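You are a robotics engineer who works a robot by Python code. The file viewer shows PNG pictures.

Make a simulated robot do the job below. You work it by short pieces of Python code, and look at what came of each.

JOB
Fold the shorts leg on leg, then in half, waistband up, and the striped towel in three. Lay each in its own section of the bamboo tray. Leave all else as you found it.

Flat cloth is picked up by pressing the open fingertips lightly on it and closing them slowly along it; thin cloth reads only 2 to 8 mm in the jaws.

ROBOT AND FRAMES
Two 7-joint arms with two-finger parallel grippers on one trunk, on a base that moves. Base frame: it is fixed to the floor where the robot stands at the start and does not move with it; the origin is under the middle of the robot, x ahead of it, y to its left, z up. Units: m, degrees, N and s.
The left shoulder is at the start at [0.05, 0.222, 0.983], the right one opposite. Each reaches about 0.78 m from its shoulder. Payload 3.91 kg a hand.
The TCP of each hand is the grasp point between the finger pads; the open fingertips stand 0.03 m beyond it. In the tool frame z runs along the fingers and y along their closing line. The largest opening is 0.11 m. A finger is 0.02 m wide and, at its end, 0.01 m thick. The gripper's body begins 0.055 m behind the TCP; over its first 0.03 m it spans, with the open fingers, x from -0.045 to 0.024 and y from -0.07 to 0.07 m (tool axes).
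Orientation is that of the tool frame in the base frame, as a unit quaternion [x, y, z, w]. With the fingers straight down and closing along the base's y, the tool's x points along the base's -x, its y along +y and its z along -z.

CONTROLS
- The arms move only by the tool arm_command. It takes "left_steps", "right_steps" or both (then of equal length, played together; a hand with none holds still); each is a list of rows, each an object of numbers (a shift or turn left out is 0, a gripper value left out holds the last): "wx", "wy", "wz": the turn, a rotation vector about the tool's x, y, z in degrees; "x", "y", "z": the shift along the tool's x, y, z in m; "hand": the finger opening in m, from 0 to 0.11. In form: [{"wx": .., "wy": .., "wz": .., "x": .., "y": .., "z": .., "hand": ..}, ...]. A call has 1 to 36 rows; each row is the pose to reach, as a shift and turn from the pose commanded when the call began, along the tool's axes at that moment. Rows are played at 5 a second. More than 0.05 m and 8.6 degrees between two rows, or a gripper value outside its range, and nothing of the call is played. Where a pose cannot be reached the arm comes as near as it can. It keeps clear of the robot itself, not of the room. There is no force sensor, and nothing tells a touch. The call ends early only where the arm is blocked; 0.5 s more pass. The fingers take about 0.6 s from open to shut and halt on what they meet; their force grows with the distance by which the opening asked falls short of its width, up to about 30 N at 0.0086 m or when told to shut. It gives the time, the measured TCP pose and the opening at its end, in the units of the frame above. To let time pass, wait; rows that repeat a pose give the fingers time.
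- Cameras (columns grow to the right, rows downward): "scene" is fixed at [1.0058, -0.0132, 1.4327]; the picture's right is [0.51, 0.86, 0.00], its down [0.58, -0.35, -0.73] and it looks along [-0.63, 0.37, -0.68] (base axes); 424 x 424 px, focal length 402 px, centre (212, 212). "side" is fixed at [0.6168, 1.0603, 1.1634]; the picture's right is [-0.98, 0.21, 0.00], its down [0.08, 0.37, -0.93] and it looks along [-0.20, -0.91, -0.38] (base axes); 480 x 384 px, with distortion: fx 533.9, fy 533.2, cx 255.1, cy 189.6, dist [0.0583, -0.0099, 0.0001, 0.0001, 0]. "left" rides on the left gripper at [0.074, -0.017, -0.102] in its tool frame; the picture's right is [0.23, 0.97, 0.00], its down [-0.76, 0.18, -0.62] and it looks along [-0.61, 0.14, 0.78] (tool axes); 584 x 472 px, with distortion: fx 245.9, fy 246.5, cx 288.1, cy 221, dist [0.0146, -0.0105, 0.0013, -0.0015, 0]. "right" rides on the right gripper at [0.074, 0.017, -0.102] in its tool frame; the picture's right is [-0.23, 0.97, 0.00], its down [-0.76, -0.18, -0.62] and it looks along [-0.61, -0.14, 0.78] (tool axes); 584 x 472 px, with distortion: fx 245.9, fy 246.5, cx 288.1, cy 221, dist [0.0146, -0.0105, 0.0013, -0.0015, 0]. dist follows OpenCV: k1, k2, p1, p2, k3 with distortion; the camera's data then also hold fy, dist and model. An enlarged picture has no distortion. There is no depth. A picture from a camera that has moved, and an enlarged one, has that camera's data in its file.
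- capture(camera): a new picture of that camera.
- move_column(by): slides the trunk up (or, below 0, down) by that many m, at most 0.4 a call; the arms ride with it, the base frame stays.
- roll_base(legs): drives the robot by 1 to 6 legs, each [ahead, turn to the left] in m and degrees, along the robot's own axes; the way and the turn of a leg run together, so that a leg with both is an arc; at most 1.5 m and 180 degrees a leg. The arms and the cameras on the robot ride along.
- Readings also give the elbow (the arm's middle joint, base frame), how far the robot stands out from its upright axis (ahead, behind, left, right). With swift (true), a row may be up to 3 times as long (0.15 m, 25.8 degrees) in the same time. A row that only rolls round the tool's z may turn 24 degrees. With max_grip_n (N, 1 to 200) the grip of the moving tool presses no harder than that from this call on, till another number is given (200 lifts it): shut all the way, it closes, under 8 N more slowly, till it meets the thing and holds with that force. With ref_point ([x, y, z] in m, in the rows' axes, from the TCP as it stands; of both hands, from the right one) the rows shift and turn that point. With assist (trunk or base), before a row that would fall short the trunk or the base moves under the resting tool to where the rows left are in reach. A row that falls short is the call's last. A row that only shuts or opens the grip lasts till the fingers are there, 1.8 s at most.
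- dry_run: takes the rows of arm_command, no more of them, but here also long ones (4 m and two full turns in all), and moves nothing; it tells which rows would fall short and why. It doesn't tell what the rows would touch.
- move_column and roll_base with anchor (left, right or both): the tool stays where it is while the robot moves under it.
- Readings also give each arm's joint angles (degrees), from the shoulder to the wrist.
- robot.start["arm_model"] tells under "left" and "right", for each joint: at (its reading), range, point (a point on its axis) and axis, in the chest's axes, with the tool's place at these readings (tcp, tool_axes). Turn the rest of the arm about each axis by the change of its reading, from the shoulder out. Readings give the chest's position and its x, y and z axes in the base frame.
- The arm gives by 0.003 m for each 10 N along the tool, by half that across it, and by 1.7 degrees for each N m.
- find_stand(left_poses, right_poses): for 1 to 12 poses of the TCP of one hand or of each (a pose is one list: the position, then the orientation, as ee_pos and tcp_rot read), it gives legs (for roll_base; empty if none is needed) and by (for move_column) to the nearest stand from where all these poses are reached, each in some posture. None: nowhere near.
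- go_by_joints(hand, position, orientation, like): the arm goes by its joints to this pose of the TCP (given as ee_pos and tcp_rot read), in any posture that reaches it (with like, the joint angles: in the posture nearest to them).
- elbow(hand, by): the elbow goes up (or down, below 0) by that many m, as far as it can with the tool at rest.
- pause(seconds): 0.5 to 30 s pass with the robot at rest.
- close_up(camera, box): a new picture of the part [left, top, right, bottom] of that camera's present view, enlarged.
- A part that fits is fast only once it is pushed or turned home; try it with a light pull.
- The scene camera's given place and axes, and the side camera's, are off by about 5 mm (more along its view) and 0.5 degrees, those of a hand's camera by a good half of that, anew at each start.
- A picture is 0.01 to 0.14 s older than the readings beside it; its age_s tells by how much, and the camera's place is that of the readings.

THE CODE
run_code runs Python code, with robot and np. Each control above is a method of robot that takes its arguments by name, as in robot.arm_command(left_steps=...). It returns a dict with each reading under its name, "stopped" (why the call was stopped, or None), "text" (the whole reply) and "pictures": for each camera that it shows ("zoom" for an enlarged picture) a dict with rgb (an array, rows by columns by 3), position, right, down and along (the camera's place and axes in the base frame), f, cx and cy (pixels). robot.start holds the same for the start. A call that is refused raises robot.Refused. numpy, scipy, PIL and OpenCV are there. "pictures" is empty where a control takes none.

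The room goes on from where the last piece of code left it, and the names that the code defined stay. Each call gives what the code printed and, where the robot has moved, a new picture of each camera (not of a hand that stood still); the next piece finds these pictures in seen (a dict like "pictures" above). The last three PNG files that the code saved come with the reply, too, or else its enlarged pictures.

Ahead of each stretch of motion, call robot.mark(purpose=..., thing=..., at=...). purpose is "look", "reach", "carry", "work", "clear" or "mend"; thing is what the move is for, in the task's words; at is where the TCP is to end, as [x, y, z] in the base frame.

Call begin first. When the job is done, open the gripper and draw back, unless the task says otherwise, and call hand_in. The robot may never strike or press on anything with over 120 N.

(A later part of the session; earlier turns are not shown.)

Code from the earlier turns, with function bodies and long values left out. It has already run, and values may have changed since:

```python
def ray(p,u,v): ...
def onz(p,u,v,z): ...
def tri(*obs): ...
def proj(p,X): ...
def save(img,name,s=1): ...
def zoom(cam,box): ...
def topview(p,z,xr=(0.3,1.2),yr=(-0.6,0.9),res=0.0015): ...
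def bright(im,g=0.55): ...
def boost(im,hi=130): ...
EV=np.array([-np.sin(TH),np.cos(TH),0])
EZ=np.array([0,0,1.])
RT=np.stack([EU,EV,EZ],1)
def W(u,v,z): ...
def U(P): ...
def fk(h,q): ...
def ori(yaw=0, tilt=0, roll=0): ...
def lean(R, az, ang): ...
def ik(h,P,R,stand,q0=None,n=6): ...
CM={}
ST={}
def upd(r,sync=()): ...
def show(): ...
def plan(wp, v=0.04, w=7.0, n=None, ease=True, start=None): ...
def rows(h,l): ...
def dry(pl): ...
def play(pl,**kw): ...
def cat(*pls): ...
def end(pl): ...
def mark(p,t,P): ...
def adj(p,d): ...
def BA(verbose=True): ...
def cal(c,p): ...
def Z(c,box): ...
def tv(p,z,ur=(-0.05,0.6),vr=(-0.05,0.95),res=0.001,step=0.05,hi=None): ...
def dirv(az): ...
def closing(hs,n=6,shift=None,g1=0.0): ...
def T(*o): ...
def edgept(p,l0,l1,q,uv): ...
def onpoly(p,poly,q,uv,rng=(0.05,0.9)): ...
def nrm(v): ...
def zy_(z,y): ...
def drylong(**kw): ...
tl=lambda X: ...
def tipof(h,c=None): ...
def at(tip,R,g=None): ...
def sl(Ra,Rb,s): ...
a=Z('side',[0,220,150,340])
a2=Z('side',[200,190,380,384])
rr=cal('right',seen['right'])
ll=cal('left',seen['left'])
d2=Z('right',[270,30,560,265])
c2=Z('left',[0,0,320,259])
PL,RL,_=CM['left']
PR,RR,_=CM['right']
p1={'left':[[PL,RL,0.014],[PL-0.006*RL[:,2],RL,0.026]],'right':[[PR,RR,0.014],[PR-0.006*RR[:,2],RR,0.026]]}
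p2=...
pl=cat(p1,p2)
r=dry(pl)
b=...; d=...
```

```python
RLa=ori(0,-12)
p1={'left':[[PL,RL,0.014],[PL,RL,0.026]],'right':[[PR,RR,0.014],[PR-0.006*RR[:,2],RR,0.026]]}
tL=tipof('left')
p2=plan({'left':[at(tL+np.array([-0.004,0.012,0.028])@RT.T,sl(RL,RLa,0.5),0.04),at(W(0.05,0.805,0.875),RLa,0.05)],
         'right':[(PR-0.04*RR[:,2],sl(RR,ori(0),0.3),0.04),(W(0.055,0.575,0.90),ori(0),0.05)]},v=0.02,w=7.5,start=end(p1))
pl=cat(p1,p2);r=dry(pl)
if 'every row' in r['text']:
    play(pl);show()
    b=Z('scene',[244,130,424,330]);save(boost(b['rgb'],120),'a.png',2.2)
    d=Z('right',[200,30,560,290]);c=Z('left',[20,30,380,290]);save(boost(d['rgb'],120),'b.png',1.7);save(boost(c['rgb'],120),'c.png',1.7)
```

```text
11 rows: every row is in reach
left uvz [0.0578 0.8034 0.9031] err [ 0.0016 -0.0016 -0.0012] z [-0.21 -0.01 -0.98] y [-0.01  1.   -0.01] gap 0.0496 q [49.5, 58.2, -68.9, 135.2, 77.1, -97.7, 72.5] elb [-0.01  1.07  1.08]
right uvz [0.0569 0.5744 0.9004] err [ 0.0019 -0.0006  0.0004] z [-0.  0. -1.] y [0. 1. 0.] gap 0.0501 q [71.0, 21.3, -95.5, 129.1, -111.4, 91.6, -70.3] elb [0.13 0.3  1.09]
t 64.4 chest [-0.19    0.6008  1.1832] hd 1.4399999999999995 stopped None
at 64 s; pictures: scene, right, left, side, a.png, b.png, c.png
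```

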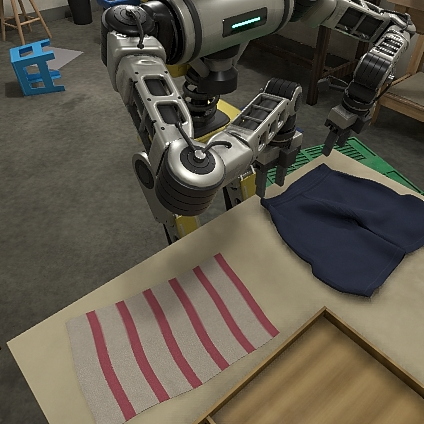

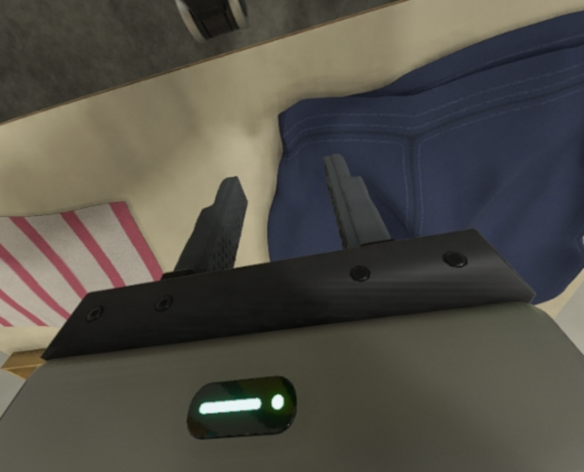

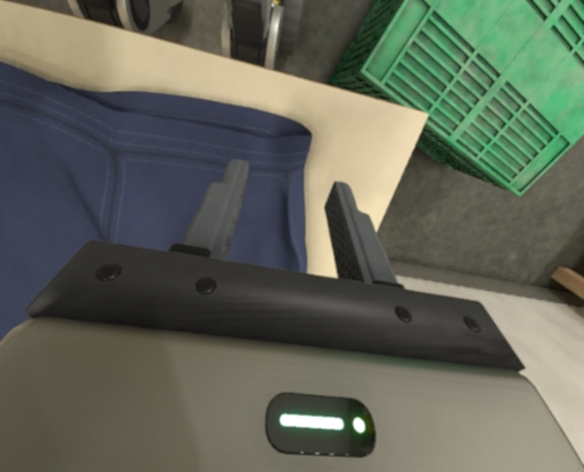

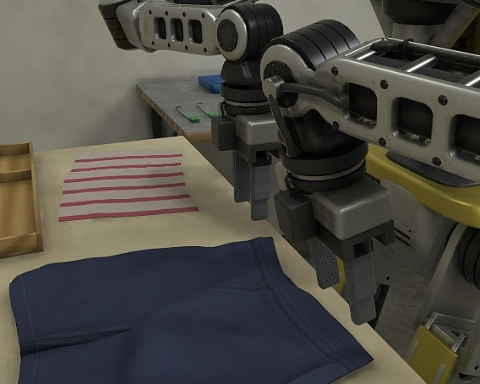

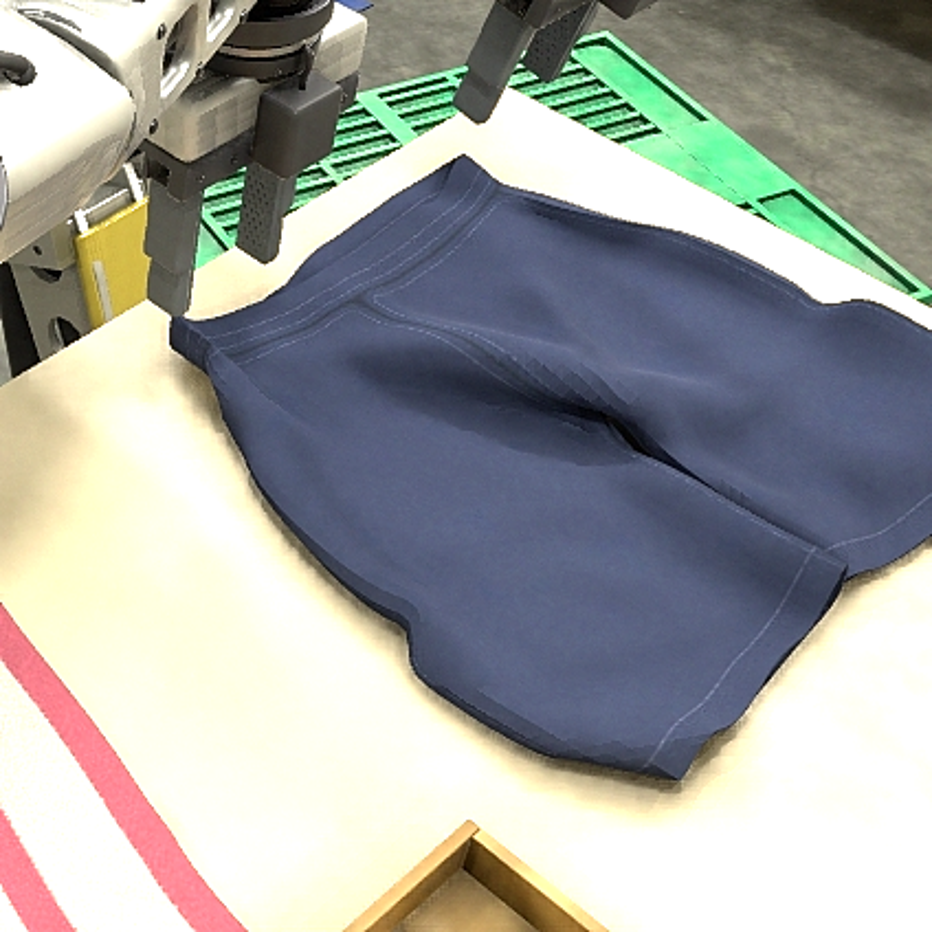

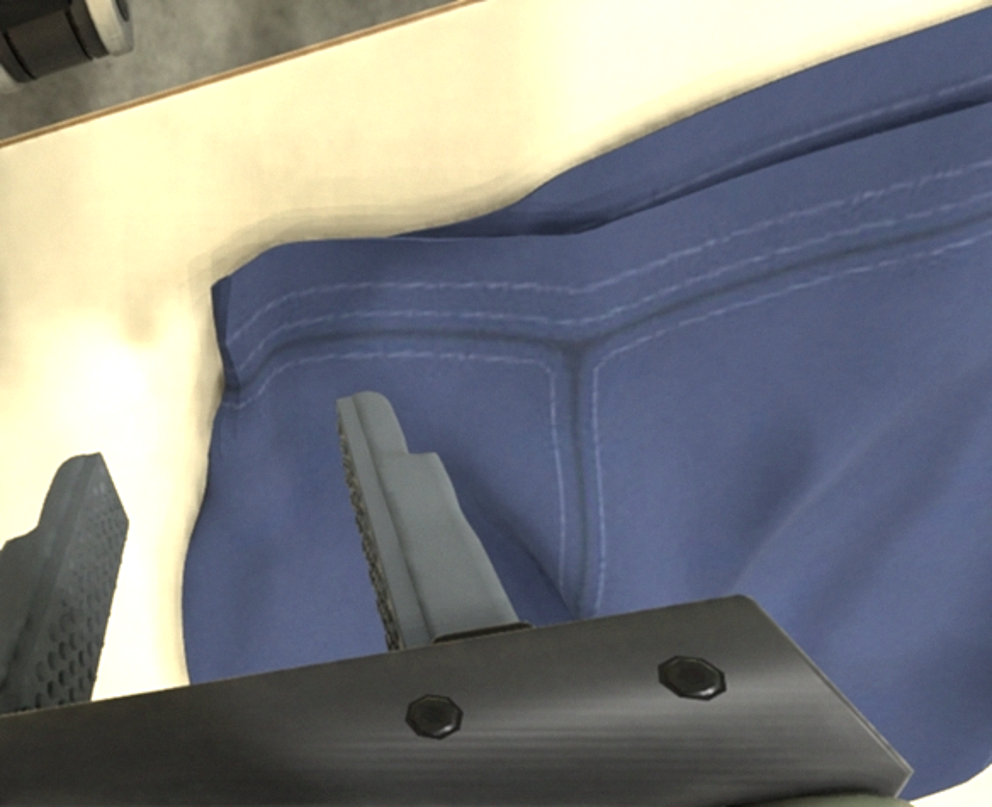

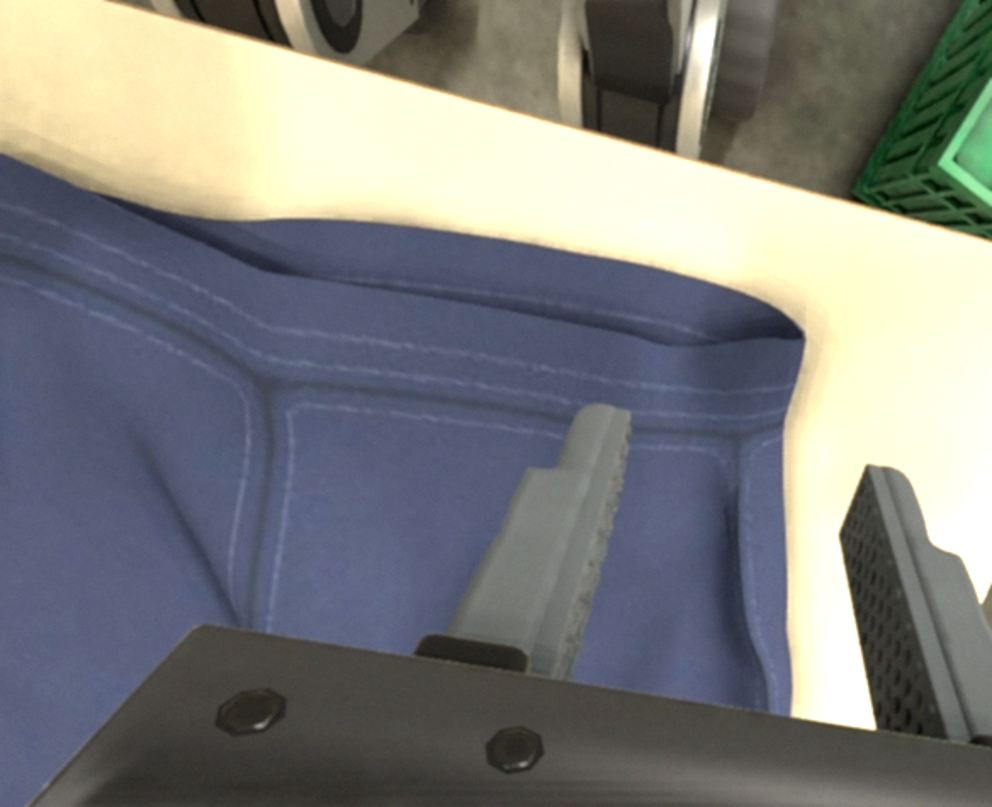

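```python
a=Z('side',[200,220,400,380])
save(boost(a['rgb'],120),'a.png',2)
print('centre');T((b,360/2.2,300/2.2),(d,575/1.7,348/1.7),(c,265/1.7,382/1.7))
print('L seam');T((b,487/2.2,187/2.2),(c,738/1.7,432/1.7))
print('L corner');T((b,463/2.2,155/2.2),(c,804/1.7,338/1.7))
print('R corner');T((b,172/2.2,318/2.2),(d,212/1.7,287/1.7))
print('R base');T((b,210/2.2,358/2.2),(d,232/1.7,390/1.7))
ims=[tv(p,0.81,(-0.02,0.38),(0.48,0.92),0.0007,hi=130) for p in(cal('right',seen['right']),b,cal('side',seen['side']))]
save(np.hstack(ims),'b.png')
```

```text
centre
[0.0724 0.671  0.8153] [0.001, 0.0006, 0.0005]
L seam
[0.0552 0.8043 0.8133] [0.0025, 0.0025]
L corner
[0.0258 0.8181 0.8119] [0.0007, 0.0007]
R corner
[0.0296 0.577  0.8276] [0.0003, 0.0003]
R base
[0.0588 0.5748 0.8222] [0.0001, 0.0001]
at 64 s; pictures: a.png, b.png
```

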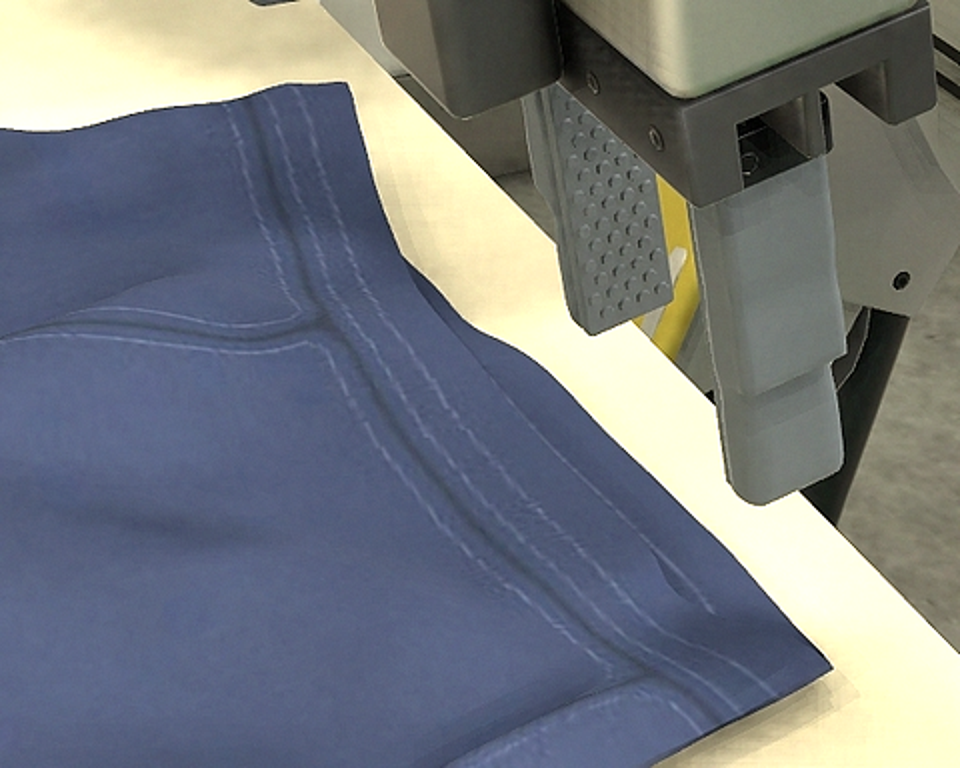

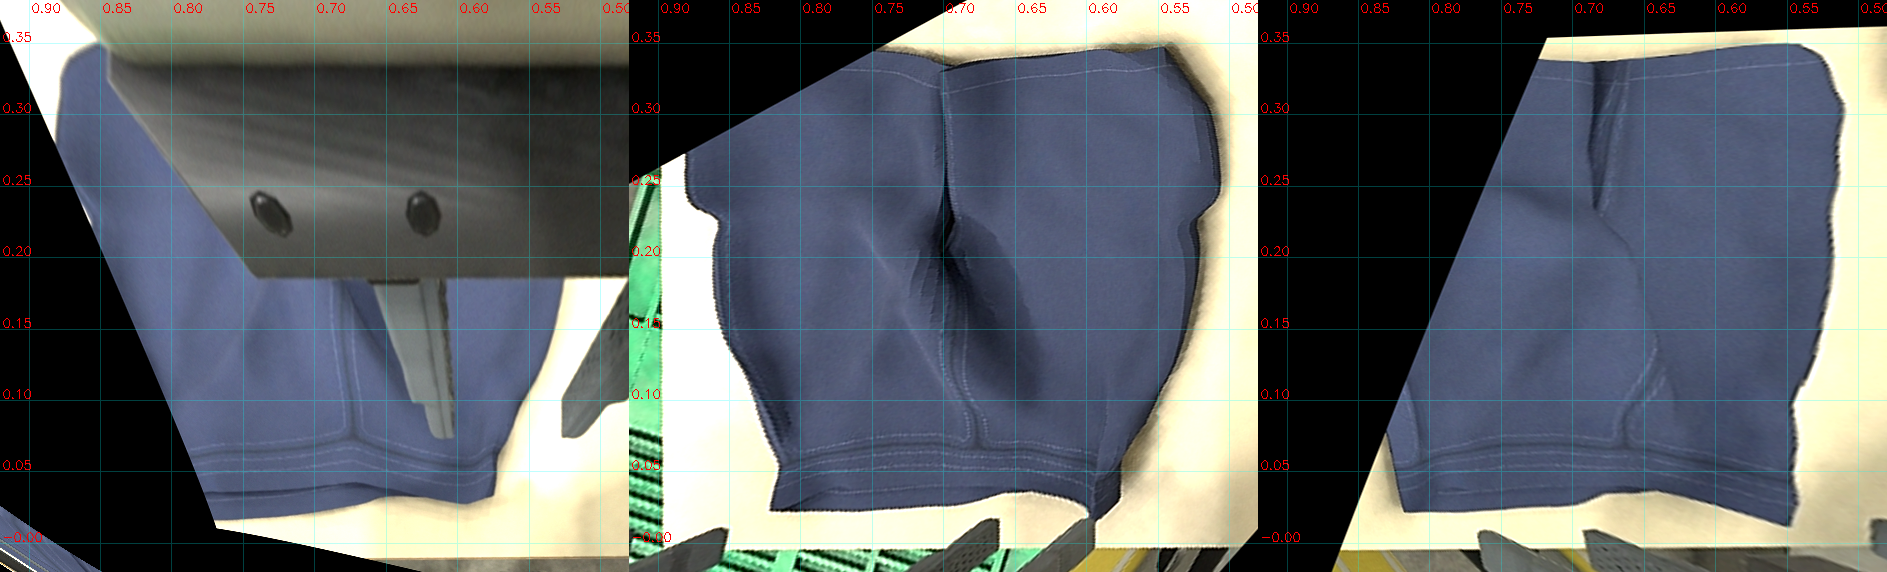

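```python
R0=ori(0)
gL=W(0.285,0.519,0.832);gR=W(0.046,0.570,0.832)
pl=plan({'left':[(W(0.20,0.66,0.915),ori(0,-4),0.05),(gL+EZ*0.05,R0,0.05),(gL,R0,0.05)],
         'right':[(W(0.05,0.572,0.89),R0,0.05),(gR+EZ*0.04,R0,0.05),(gR,R0,0.05)]},v=0.035)
r=dry(pl)
def foldpath(t0,t1,hgt,Ra,Rb,n,s0=0.35):
    out=[]
    for i in range(1,n+1):
        s=i/n;s=s-0.35*np.sin(2*np.pi*s)/(2*np.pi);a_=np.pi*s
        f=(1-np.cos(a_))/2
        t=t0+(t1-t0)*f+EZ*hgt*np.sin(a_)
        q=np.clip((s-s0)/(1-s0),0,1);q=q*q*(3-2*q)*0.5+q*0.5
        out.append(list(at(t,sl(Ra,Rb,q),0.0)))
    return out
fl=foldpath(W(0.285,0.544,0.803),W(0.285,0.853,0.822),0.14,R0,ori(0,0,-30),22)
fr=foldpath(W(0.046,0.595,0.803),W(0.043,0.792,0.822),0.085,R0,ori(0,0,-15),22)
drylong(left=pl['left'][::2]+[pl['left'][-1]]+fl,right=pl['right'][::2]+[pl['right'][-1]]+fr)
```

```text
15 rows: every row is in reach
right hand would fall short: row 25, 26, 27, 28, 29, 30, 31 (row 25: joint 2 at its end (1 is at the shoulder); short by 0.006 m and 0.0 degrees; no clear posture reaches the last pose from here; with assist the robot looks for a place from which the rows are in reach)
at 64 s; pictures: scene, side
```

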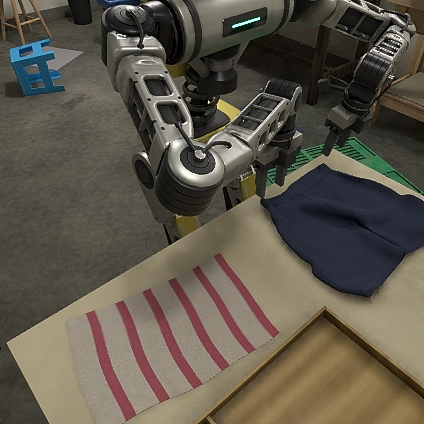

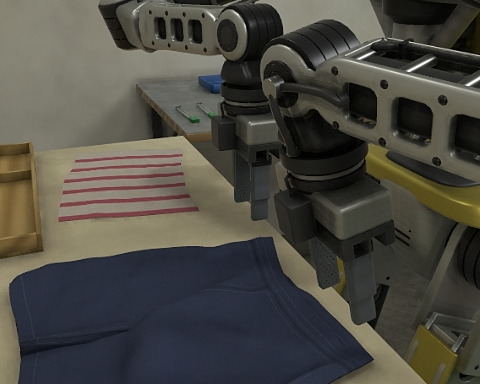

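```python
for Rb,nm in [(ori(0,0,0),'0,0'),(ori(0,-15,0),'-15,0'),(ori(0,-25,0),'-25,0'),(ori(0,-25,-8),'-25,-8'),(ori(0,0,10),'0,10'),(ori(0,-15,10),'-15,10')]:
    fr=foldpath(W(0.046,0.595,0.803),W(0.043,0.792,0.822),0.085,R0,Rb,22)
    print(nm,end=' ');drylong(left=pl['left'][::2]+[pl['left'][-1]]+fl,right=pl['right'][::2]+[pl['right'][-1]]+fr)
```

```text
0,0 every row is in reach
-15,0 every row is in reach
-25,0 every row is in reach
-25,-8 right hand would fall short: row 28, 29, 30, 31 (row 28: joint 2 at its end (1 is at the shoulder); short by 0.01 m and 1.0 degrees; no clear posture reaches the last pose from here; it does with the tool turned by [14.0, 24.0, -12.0] degrees about the base axes; with assist the robot looks for a place from which the rows are in reach)
0,10 every row is in reach
-15,10 every row is in reach
at 64 s; pictures: scene, side
```

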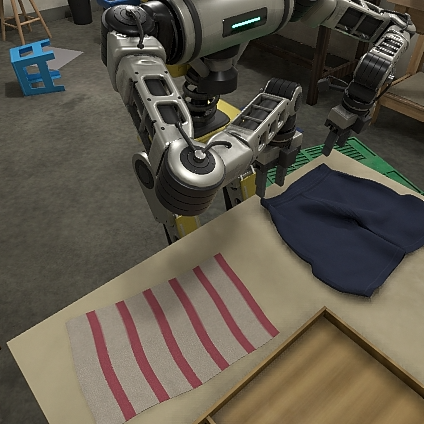

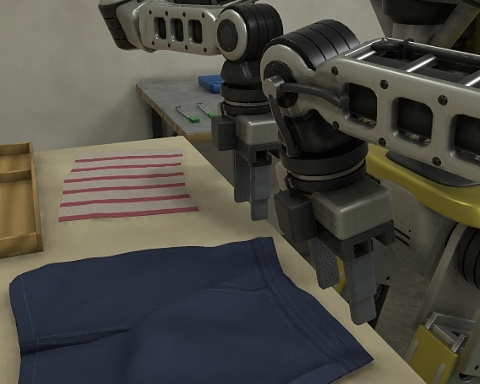

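```python
mark('reach','shorts',gL);play(pl);show()
d=Z('right',[170,80,430,270]);c=Z('left',[160,80,420,270])
save(np.hstack([boost(c['rgb'],140),boost(d['rgb'],140)]),'a.png',1.3)
```

```text
left uvz [0.288  0.518  0.8327] err [ 0.003  -0.001   0.0007] z [ 0.  0. -1.] y [-0.  1.  0.] gap 0.0498 q [65.2, -12.3, -81.6, 46.3, 63.0, -82.9, 57.4] elb [0.12 0.75 1.06]
right uvz [0.0476 0.5698 0.8333] err [ 0.0016 -0.0002  0.0013] z [-0.  0. -1.] y [0. 1. 0.] gap 0.0501 q [64.3, 22.3, -103.9, 124.7, -123.0, 85.2, -71.8] elb [0.12 0.29 1.06]
t 67.9 chest [-0.1892  0.6013  1.1842] hd 1.4399999999999995 stopped None
at 68 s; pictures: scene, right, left, side, a.png
```

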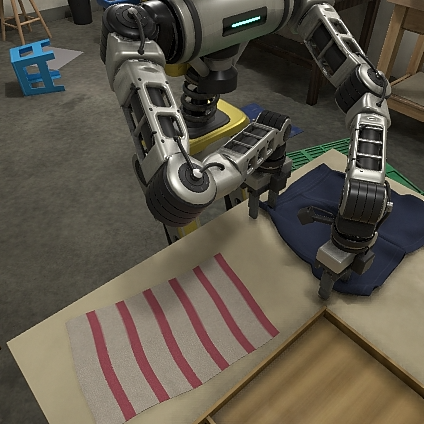

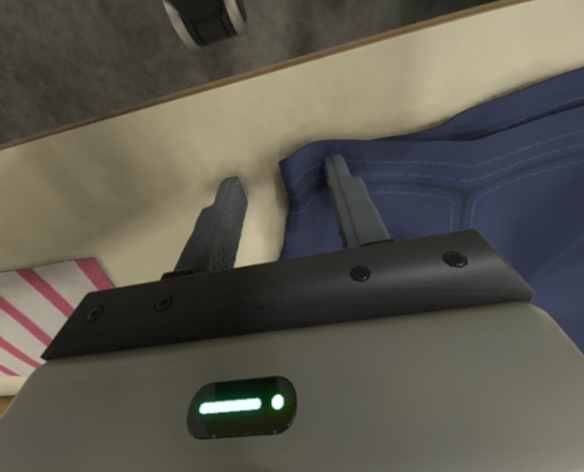

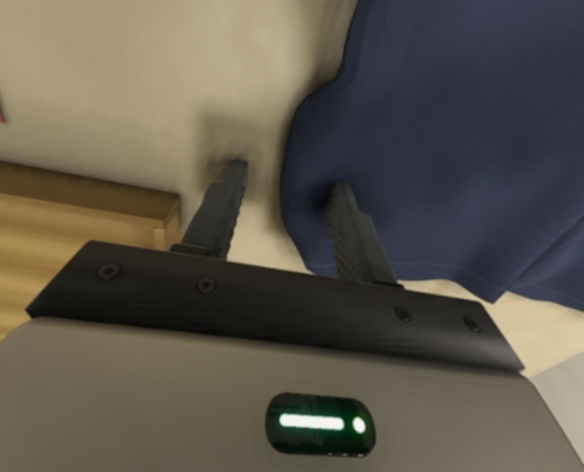

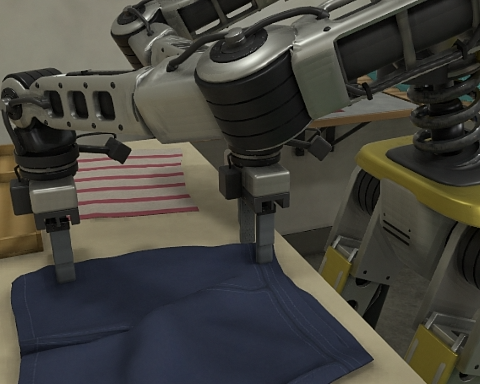

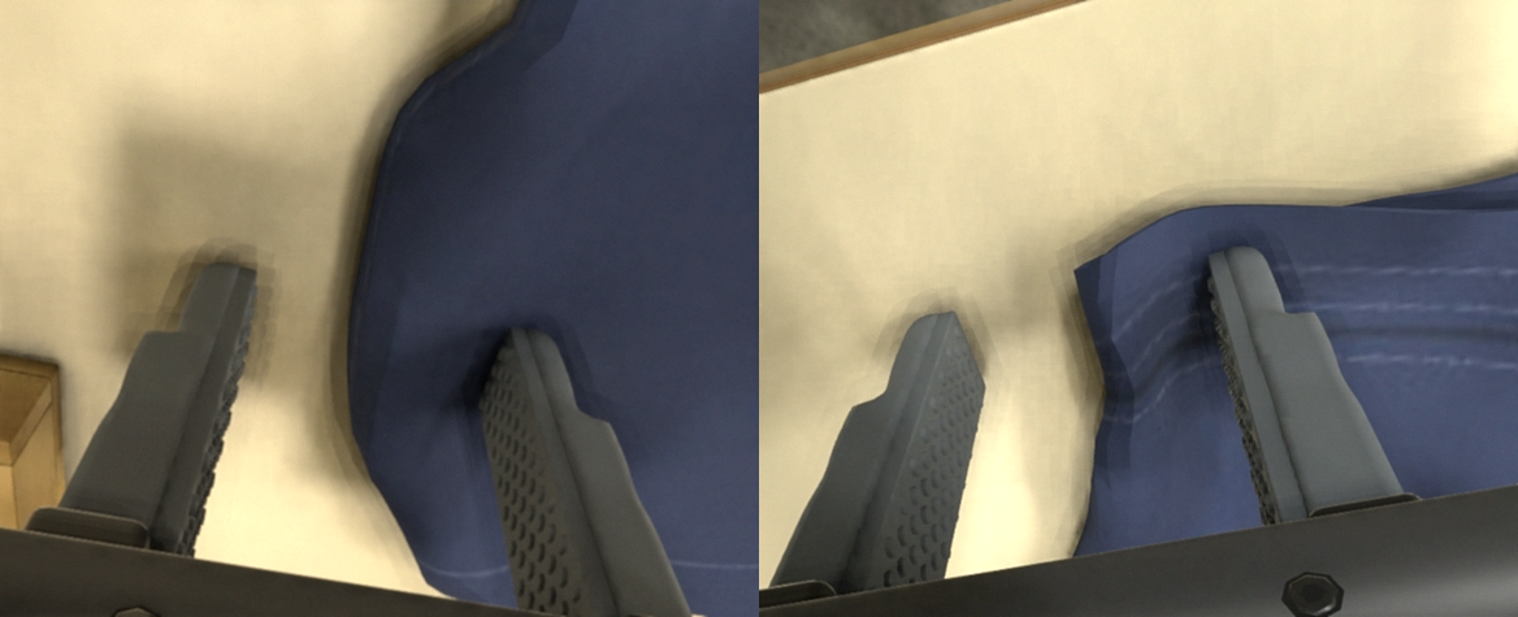

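```python
mark('work','shorts',W(0.285,0.865,0.85))
def pinch(sh,n=7):
    out={}
    for h,s in sh.items():
        P,R,g=CM[h];l=[[P+s*(i+1)/n,R,g*(1-(i+1)/n)] for i in range(n)]
        out[h]=l+[l[-1]]
    return out
play(pinch({'left':EV*0.022,'right':EV*0.022}));show()
if all(0.0015<ST[h+'_finger_gap']<0.015 for h in('left','right')):
    fl=foldpath(tipof('left'),W(0.287,0.850,0.826),0.135,R0,ori(0,0,-30),22)
    fr=foldpath(tipof('right'),W(0.043,0.790,0.826),0.082,R0,R0,22)
    pl={'left':fl,'right':fr};r=dry(pl)
    if 'every row' in r['text']:
        play(pl);show()
        b=Z('scene',[264,140,424,300]);save(boost(b['rgb'],120),'a.png',2)
        d=Z('right',[130,50,470,290]);c=Z('left',[100,20,440,280]);save(boost(d['rgb'],120),'b.png',1.6);save(boost(c['rgb'],120),'c.png',1.6)
```

```text
left uvz [0.2878 0.5395 0.8321] err [ 0.0028 -0.0015  0.0001] z [ 0.01 -0.   -1.  ] y [ 0.  1. -0.] gap 0.0035 q [64.5, -6.8, -81.2, 53.7, 62.7, -83.8, 58.6] elb [0.13 0.78 1.06]
right uvz [0.0476 0.5917 0.8331] err [ 0.0016 -0.0003  0.0011] z [ 0. -0. -1.] y [ 0.  1. -0.] gap 0.0037 q [64.0, 17.5, -103.1, 121.4, -122.1, 86.3, -70.8] elb [0.13 0.32 1.05]
t 69.8 chest [-0.1892  0.6011  1.184 ] hd 1.4399999999999995 stopped None
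22 rows: every row is in reach
left uvz [0.2893 0.8648 0.8524] err [ 0.0023 -0.0002  0.0004] z [-0.   -0.5  -0.87] y [-0.    0.87 -0.5 ] gap 0.0034 q [47.7, 48.5, -55.1, 77.1, 93.0, -75.7, 15.1] elb [0.01 1.04 1.05]
right uvz [0.0459 0.7896 0.8563] err [ 0.0029 -0.0004  0.0003] z [ 0. -0. -1.] y [ 0.  1. -0.] gap 0.0034 q [65.5, -20.7, -99.0, 82.1, -112.6, 87.0, -73.5] elb [0.11 0.51 1.07]
t 74.5 chest [-0.1889  0.6012  1.1839] hd 1.4399999999999995 stopped None
at 75 s; pictures: scene, right, left, side, a.png, b.png, c.png
```

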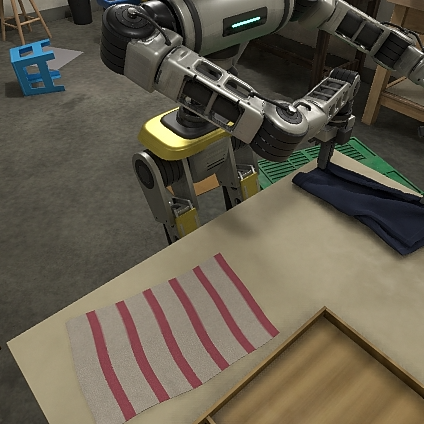

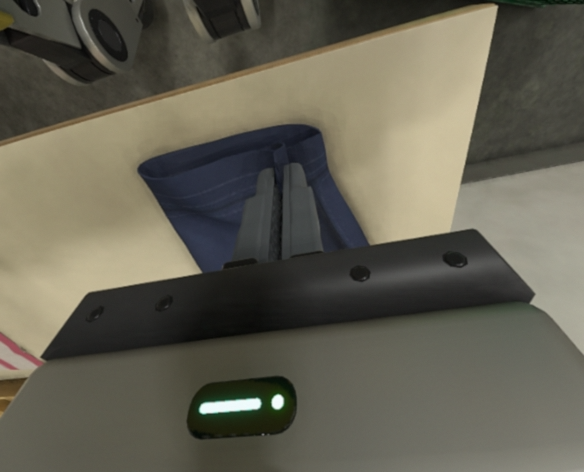

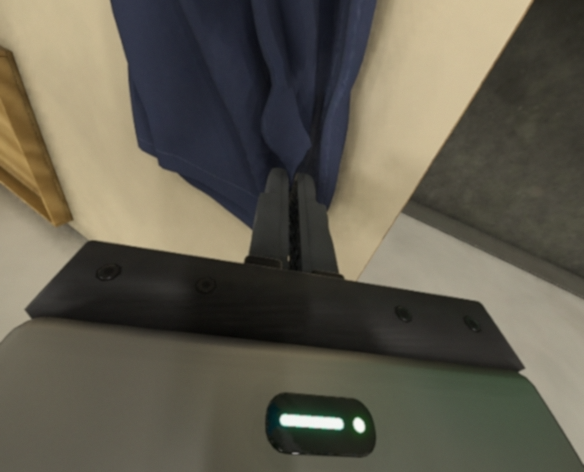

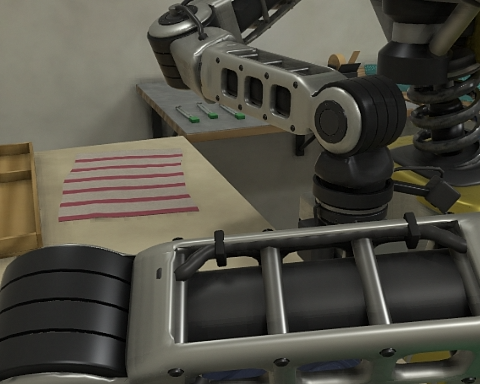

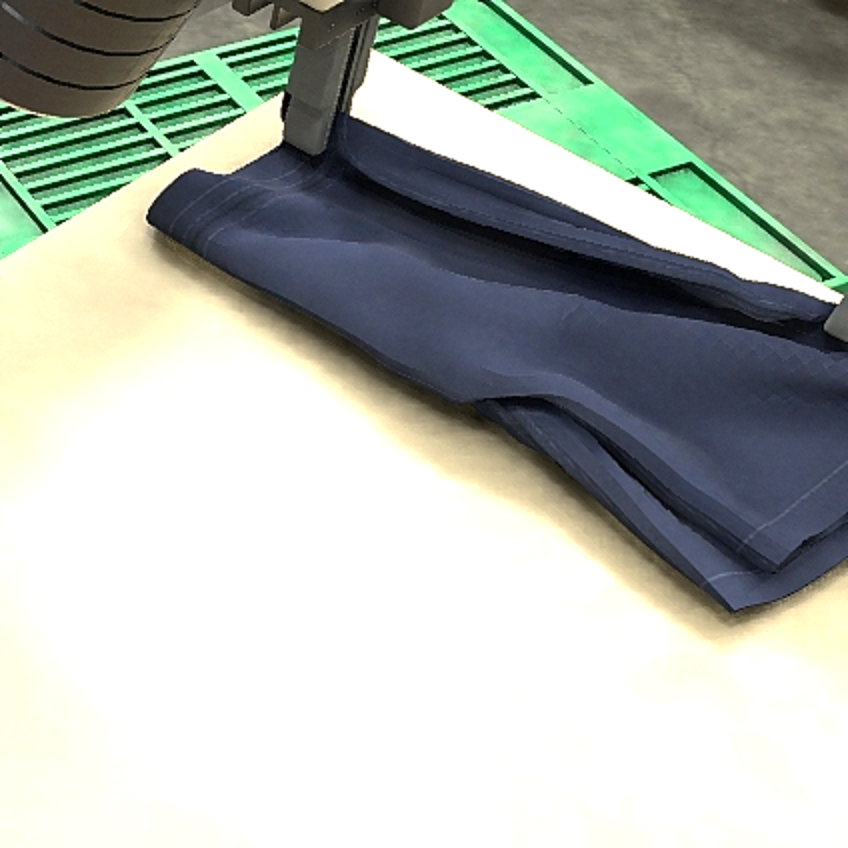

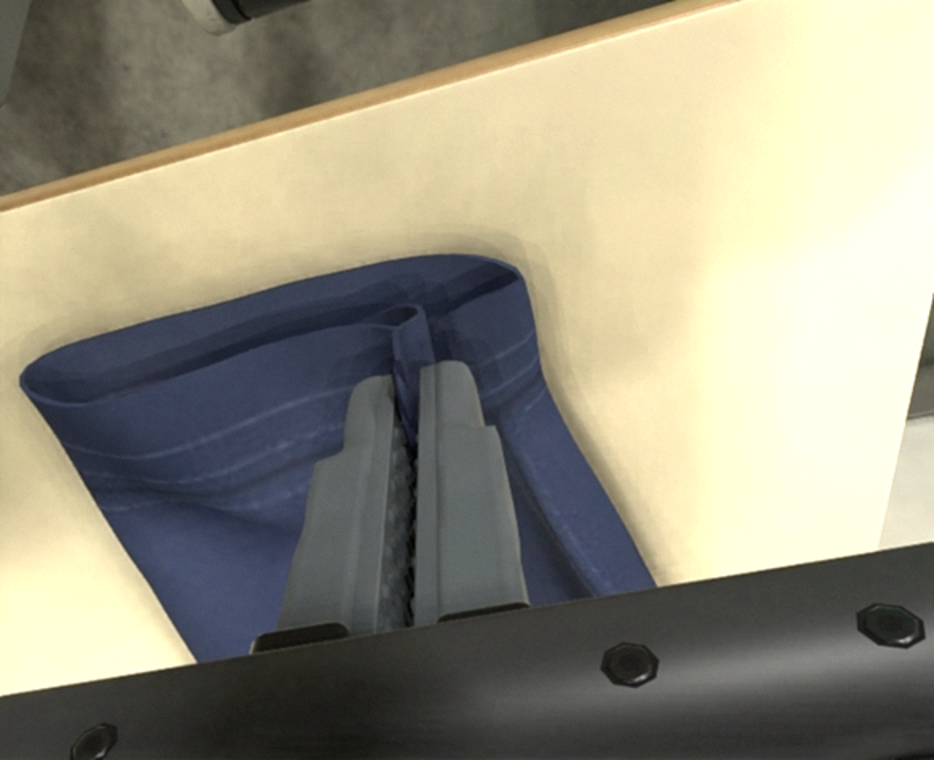

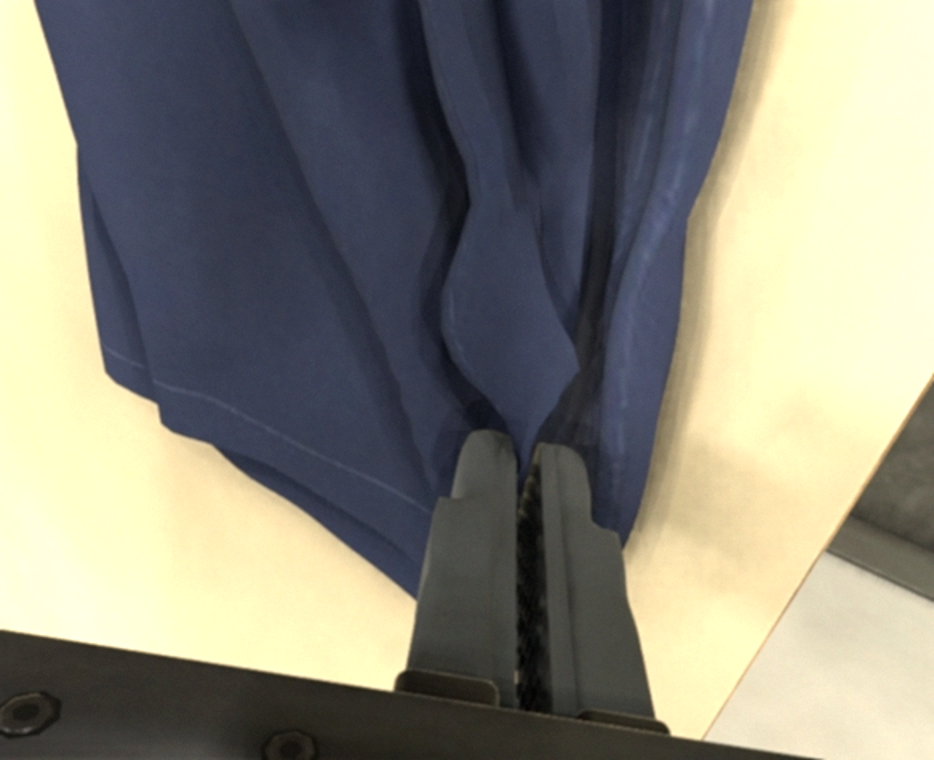

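```python
RLb=ori(0,0,-48)
p0=plan({'left':[at(W(0.288,0.863,0.826),RLb,0)],'right':[at(W(0.039,0.798,0.823),R0,0)]},v=0.01,w=6)
e=end(p0);PL,_,_=e['left'];PR=e['right'][0]
p1={'left':[[PL-0.002*RLb[:,2],RLb,0.012],[PL-0.008*RLb[:,2],RLb,0.024]],'right':[[PR+0.002*EV,R0,0.016],[PR+0.004*EV+0.003*EZ,R0,0.036]]}
p2=plan({'left':[(PL-0.045*RLb[:,2],RLb,0.03),(W(0.24,0.86,0.95),ori(0,0,-10),0.05)],
         'right':[(PR+0.004*EV+0.04*EZ,R0,0.04),(W(0.05,0.70,0.94),ori(0),0.05)]},v=0.025,w=7.5,start=end(p1))
pl=cat(p0,p1,p2);r=dry(pl)
if 'every row' in r['text']:
    play(p0);mark('clear','shorts',p2['left'][-1][0]);play(cat(p1,p2));show()
    b=Z('scene',[264,140,424,300]);save(boost(b['rgb'],120),'a.png',2)
    d=Z('right',[200,30,560,290]);c=Z('left',[40,0,400,290]);save(boost(d['rgb'],120),'b.png',1.6);save(boost(c['rgb'],120),'c.png',1.6)
```

```text
14 rows: every row is in reach
left uvz [0.242  0.86   0.9491] err [ 0.002   0.     -0.0009] z [ 0.   -0.17 -0.99] y [-0.01  0.99 -0.17] gap 0.0506 q [58.8, 55.4, -58.3, 103.6, 81.5, -92.3, 42.0] elb [0.01 1.06 1.1 ]
right uvz [0.053  0.7005 0.9402] err [0.003  0.0005 0.0002] z [-0.  0. -1.] y [-0.  1.  0.] gap 0.0504 q [73.0, -4.1, -89.1, 108.7, -105.4, 97.1, -67.2] elb [0.15 0.43 1.1 ]
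t 78.3 chest [-0.189   0.6015  1.1843] hd 1.4399999999999995 stopped None
at 78 s; pictures: scene, right, left, side, a.png, b.png, c.png
```

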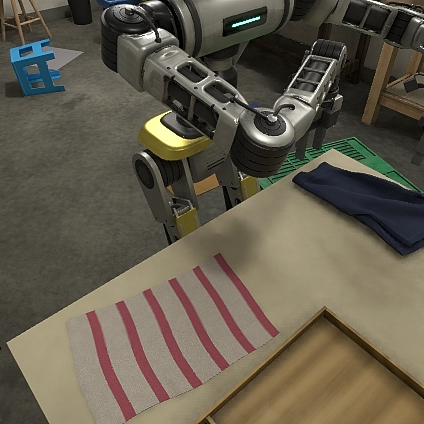

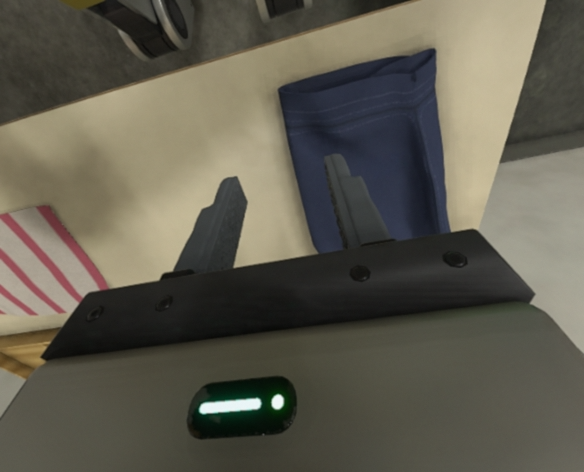

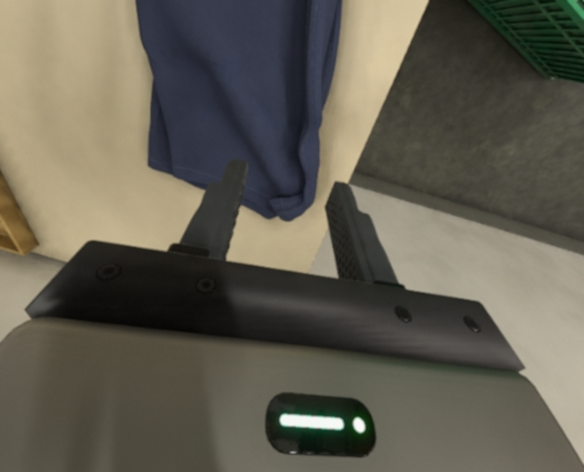

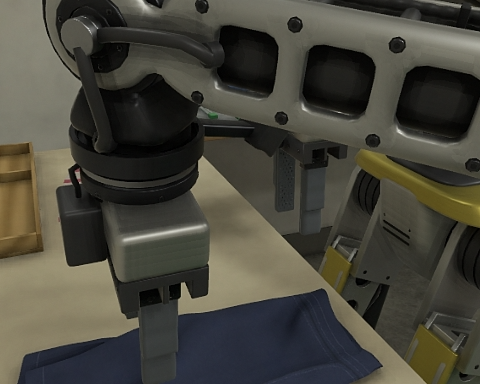

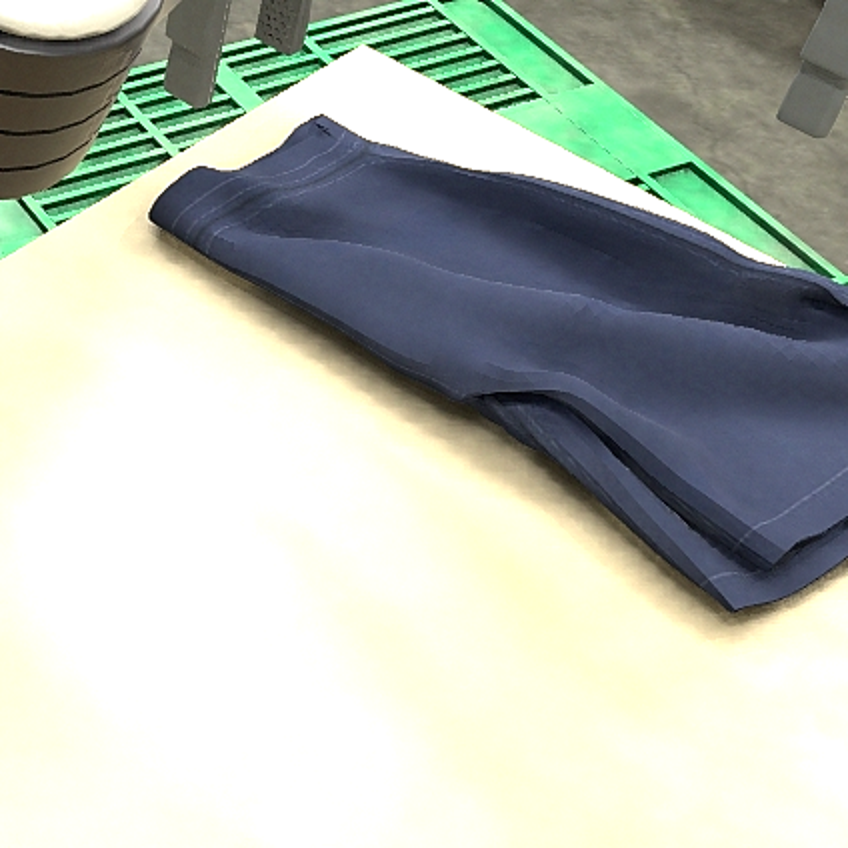

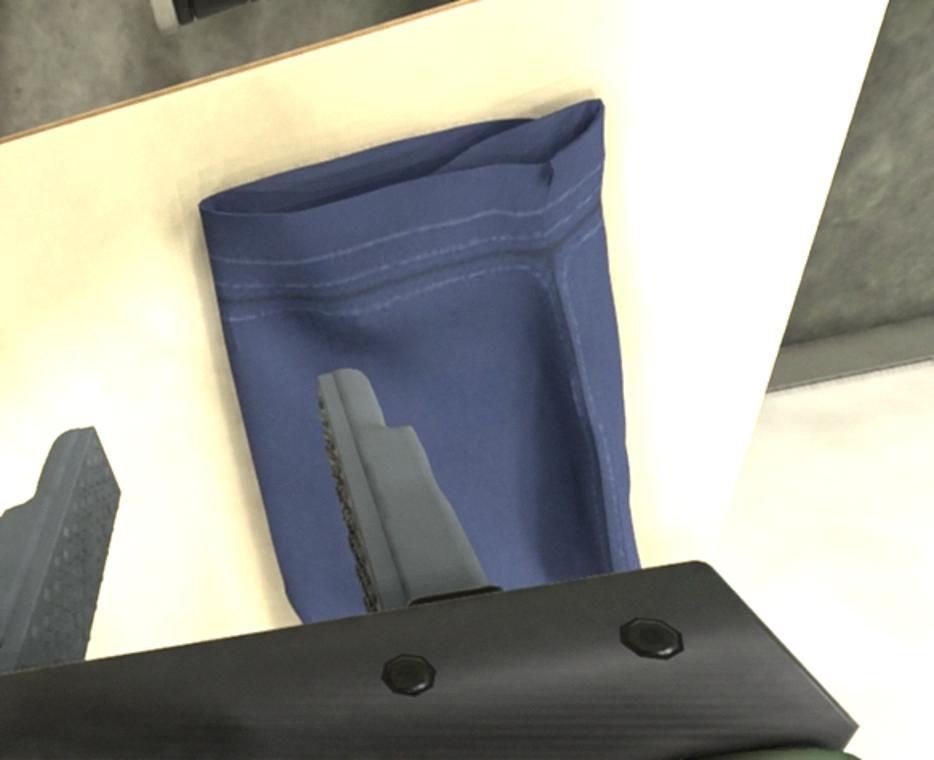

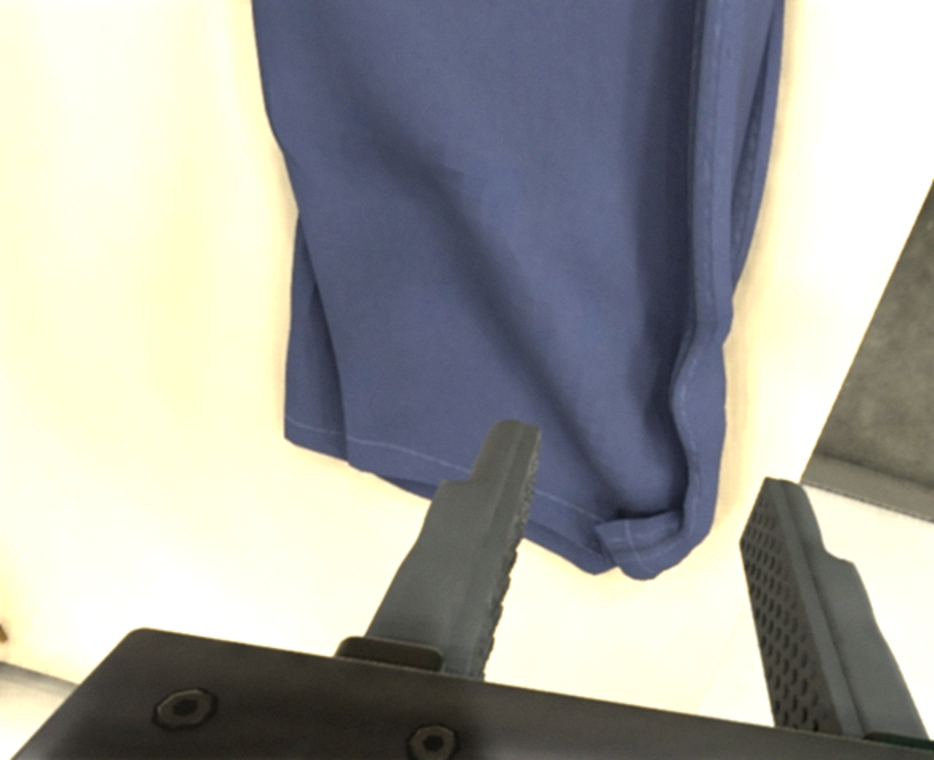

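```python
c1_=Z('left',[240,150,340,231]);save(boost(c1_['rgb'],110),'a.png',1.7)
ll=cal('left',seen['left']);rr=cal('right',seen['right'])
save(np.hstack([tv(p,0.812,(-0.02,0.40),(0.64,0.93),0.0006,0.02,hi=120) for p in(ll,rr,b)]),'b.png')
```

```text
at 78 s; pictures: a.png, b.png
```

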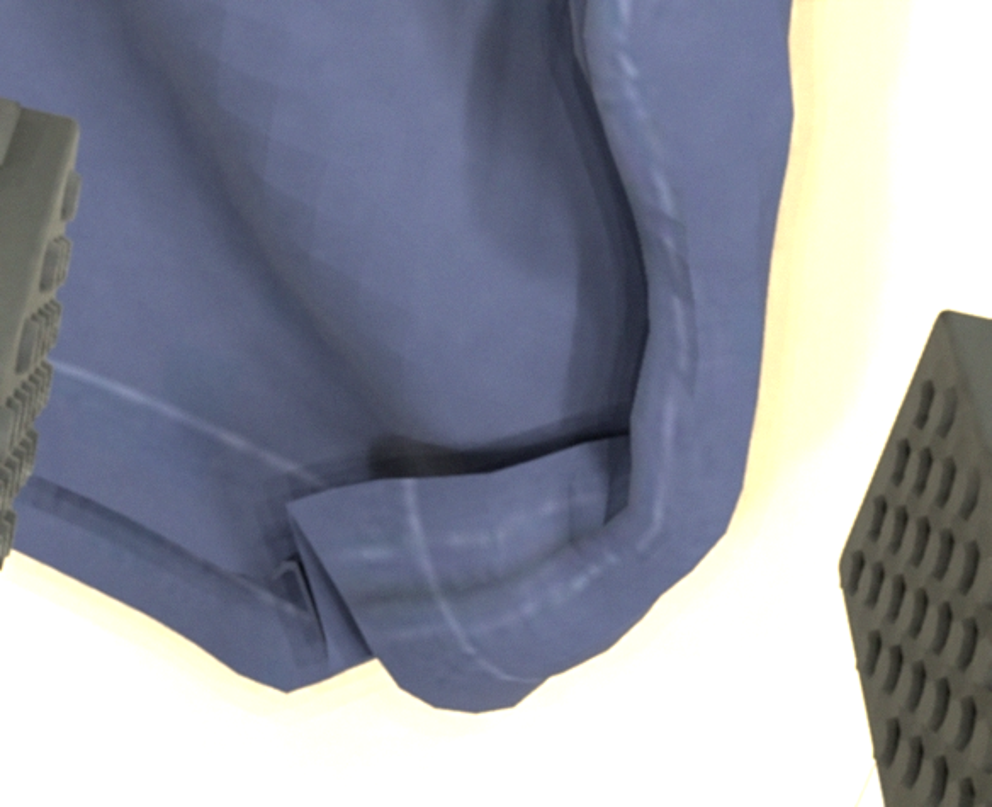

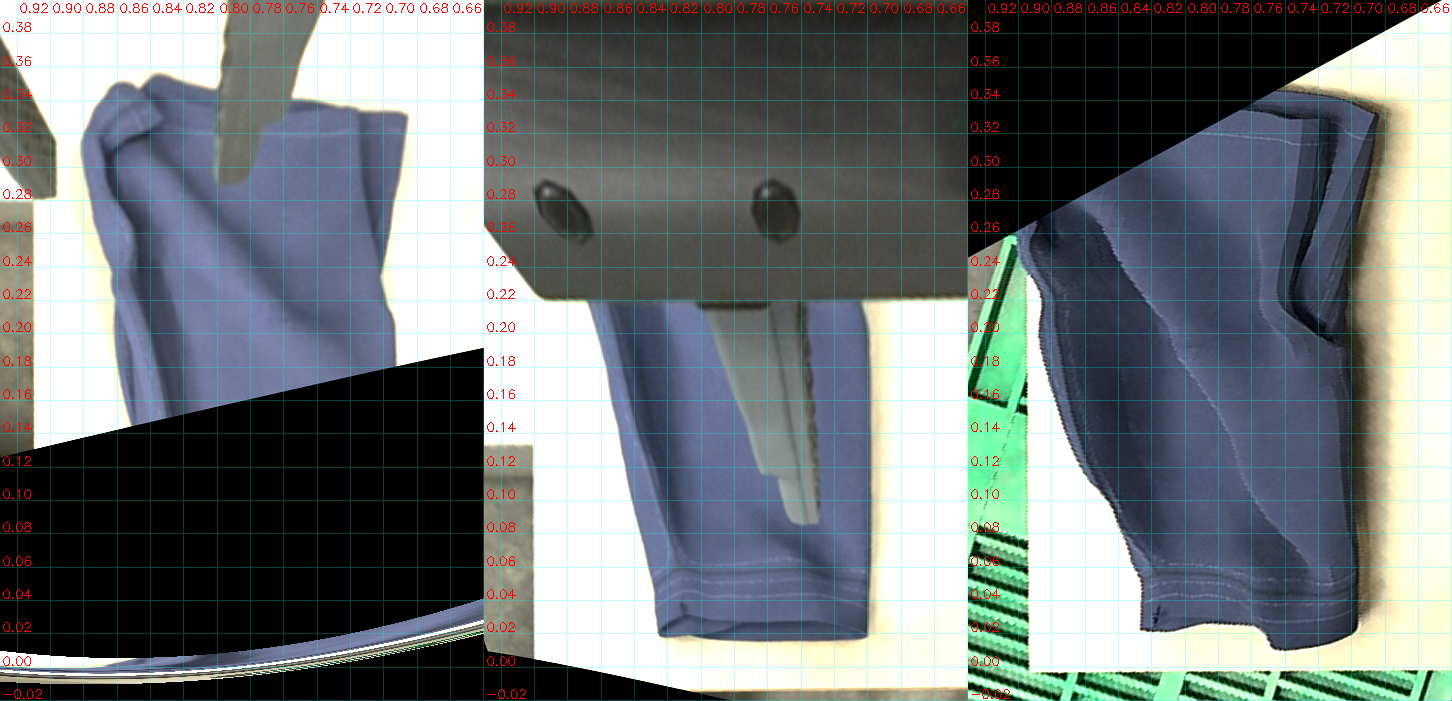

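```python
Rf=ori(-62)
pl=plan({'left':[at(W(0.326,0.843,0.868),Rf,0.04)]})
r=dry(pl)
if 'every row' in r['text']:
    mark('mend','shorts',W(0.326,0.843,0.85));play(pl);show()
    c2=Z('left',[215,90,375,220]);save(boost(c2['rgb'],110),'a.png',1.7)
```

```text
11 rows: every row is in reach
left uvz [0.3268 0.8434 0.8974] err [ 0.0008  0.0004 -0.0006] z [ 0.01  0.   -1.  ] y [0.88 0.47 0.01] gap 0.0406 q [66.5, 37.3, -70.3, 77.7, 70.6, -90.4, -26.0] elb [0.08 1.   1.09]
right uvz [0.0531 0.7005 0.94  ] err [0.0031 0.0005 0.    ] z [-0.  0. -1.] y [-0.  1.  0.] gap 0.0504 q [73.0, -4.2, -89.1, 108.5, -105.4, 97.2, -67.2] elb [0.15 0.43 1.1 ]
t 81.1 chest [-0.1889  0.6012  1.1842] hd 1.4399999999999995 stopped None
at 81 s; pictures: scene, left, side, a.png
```

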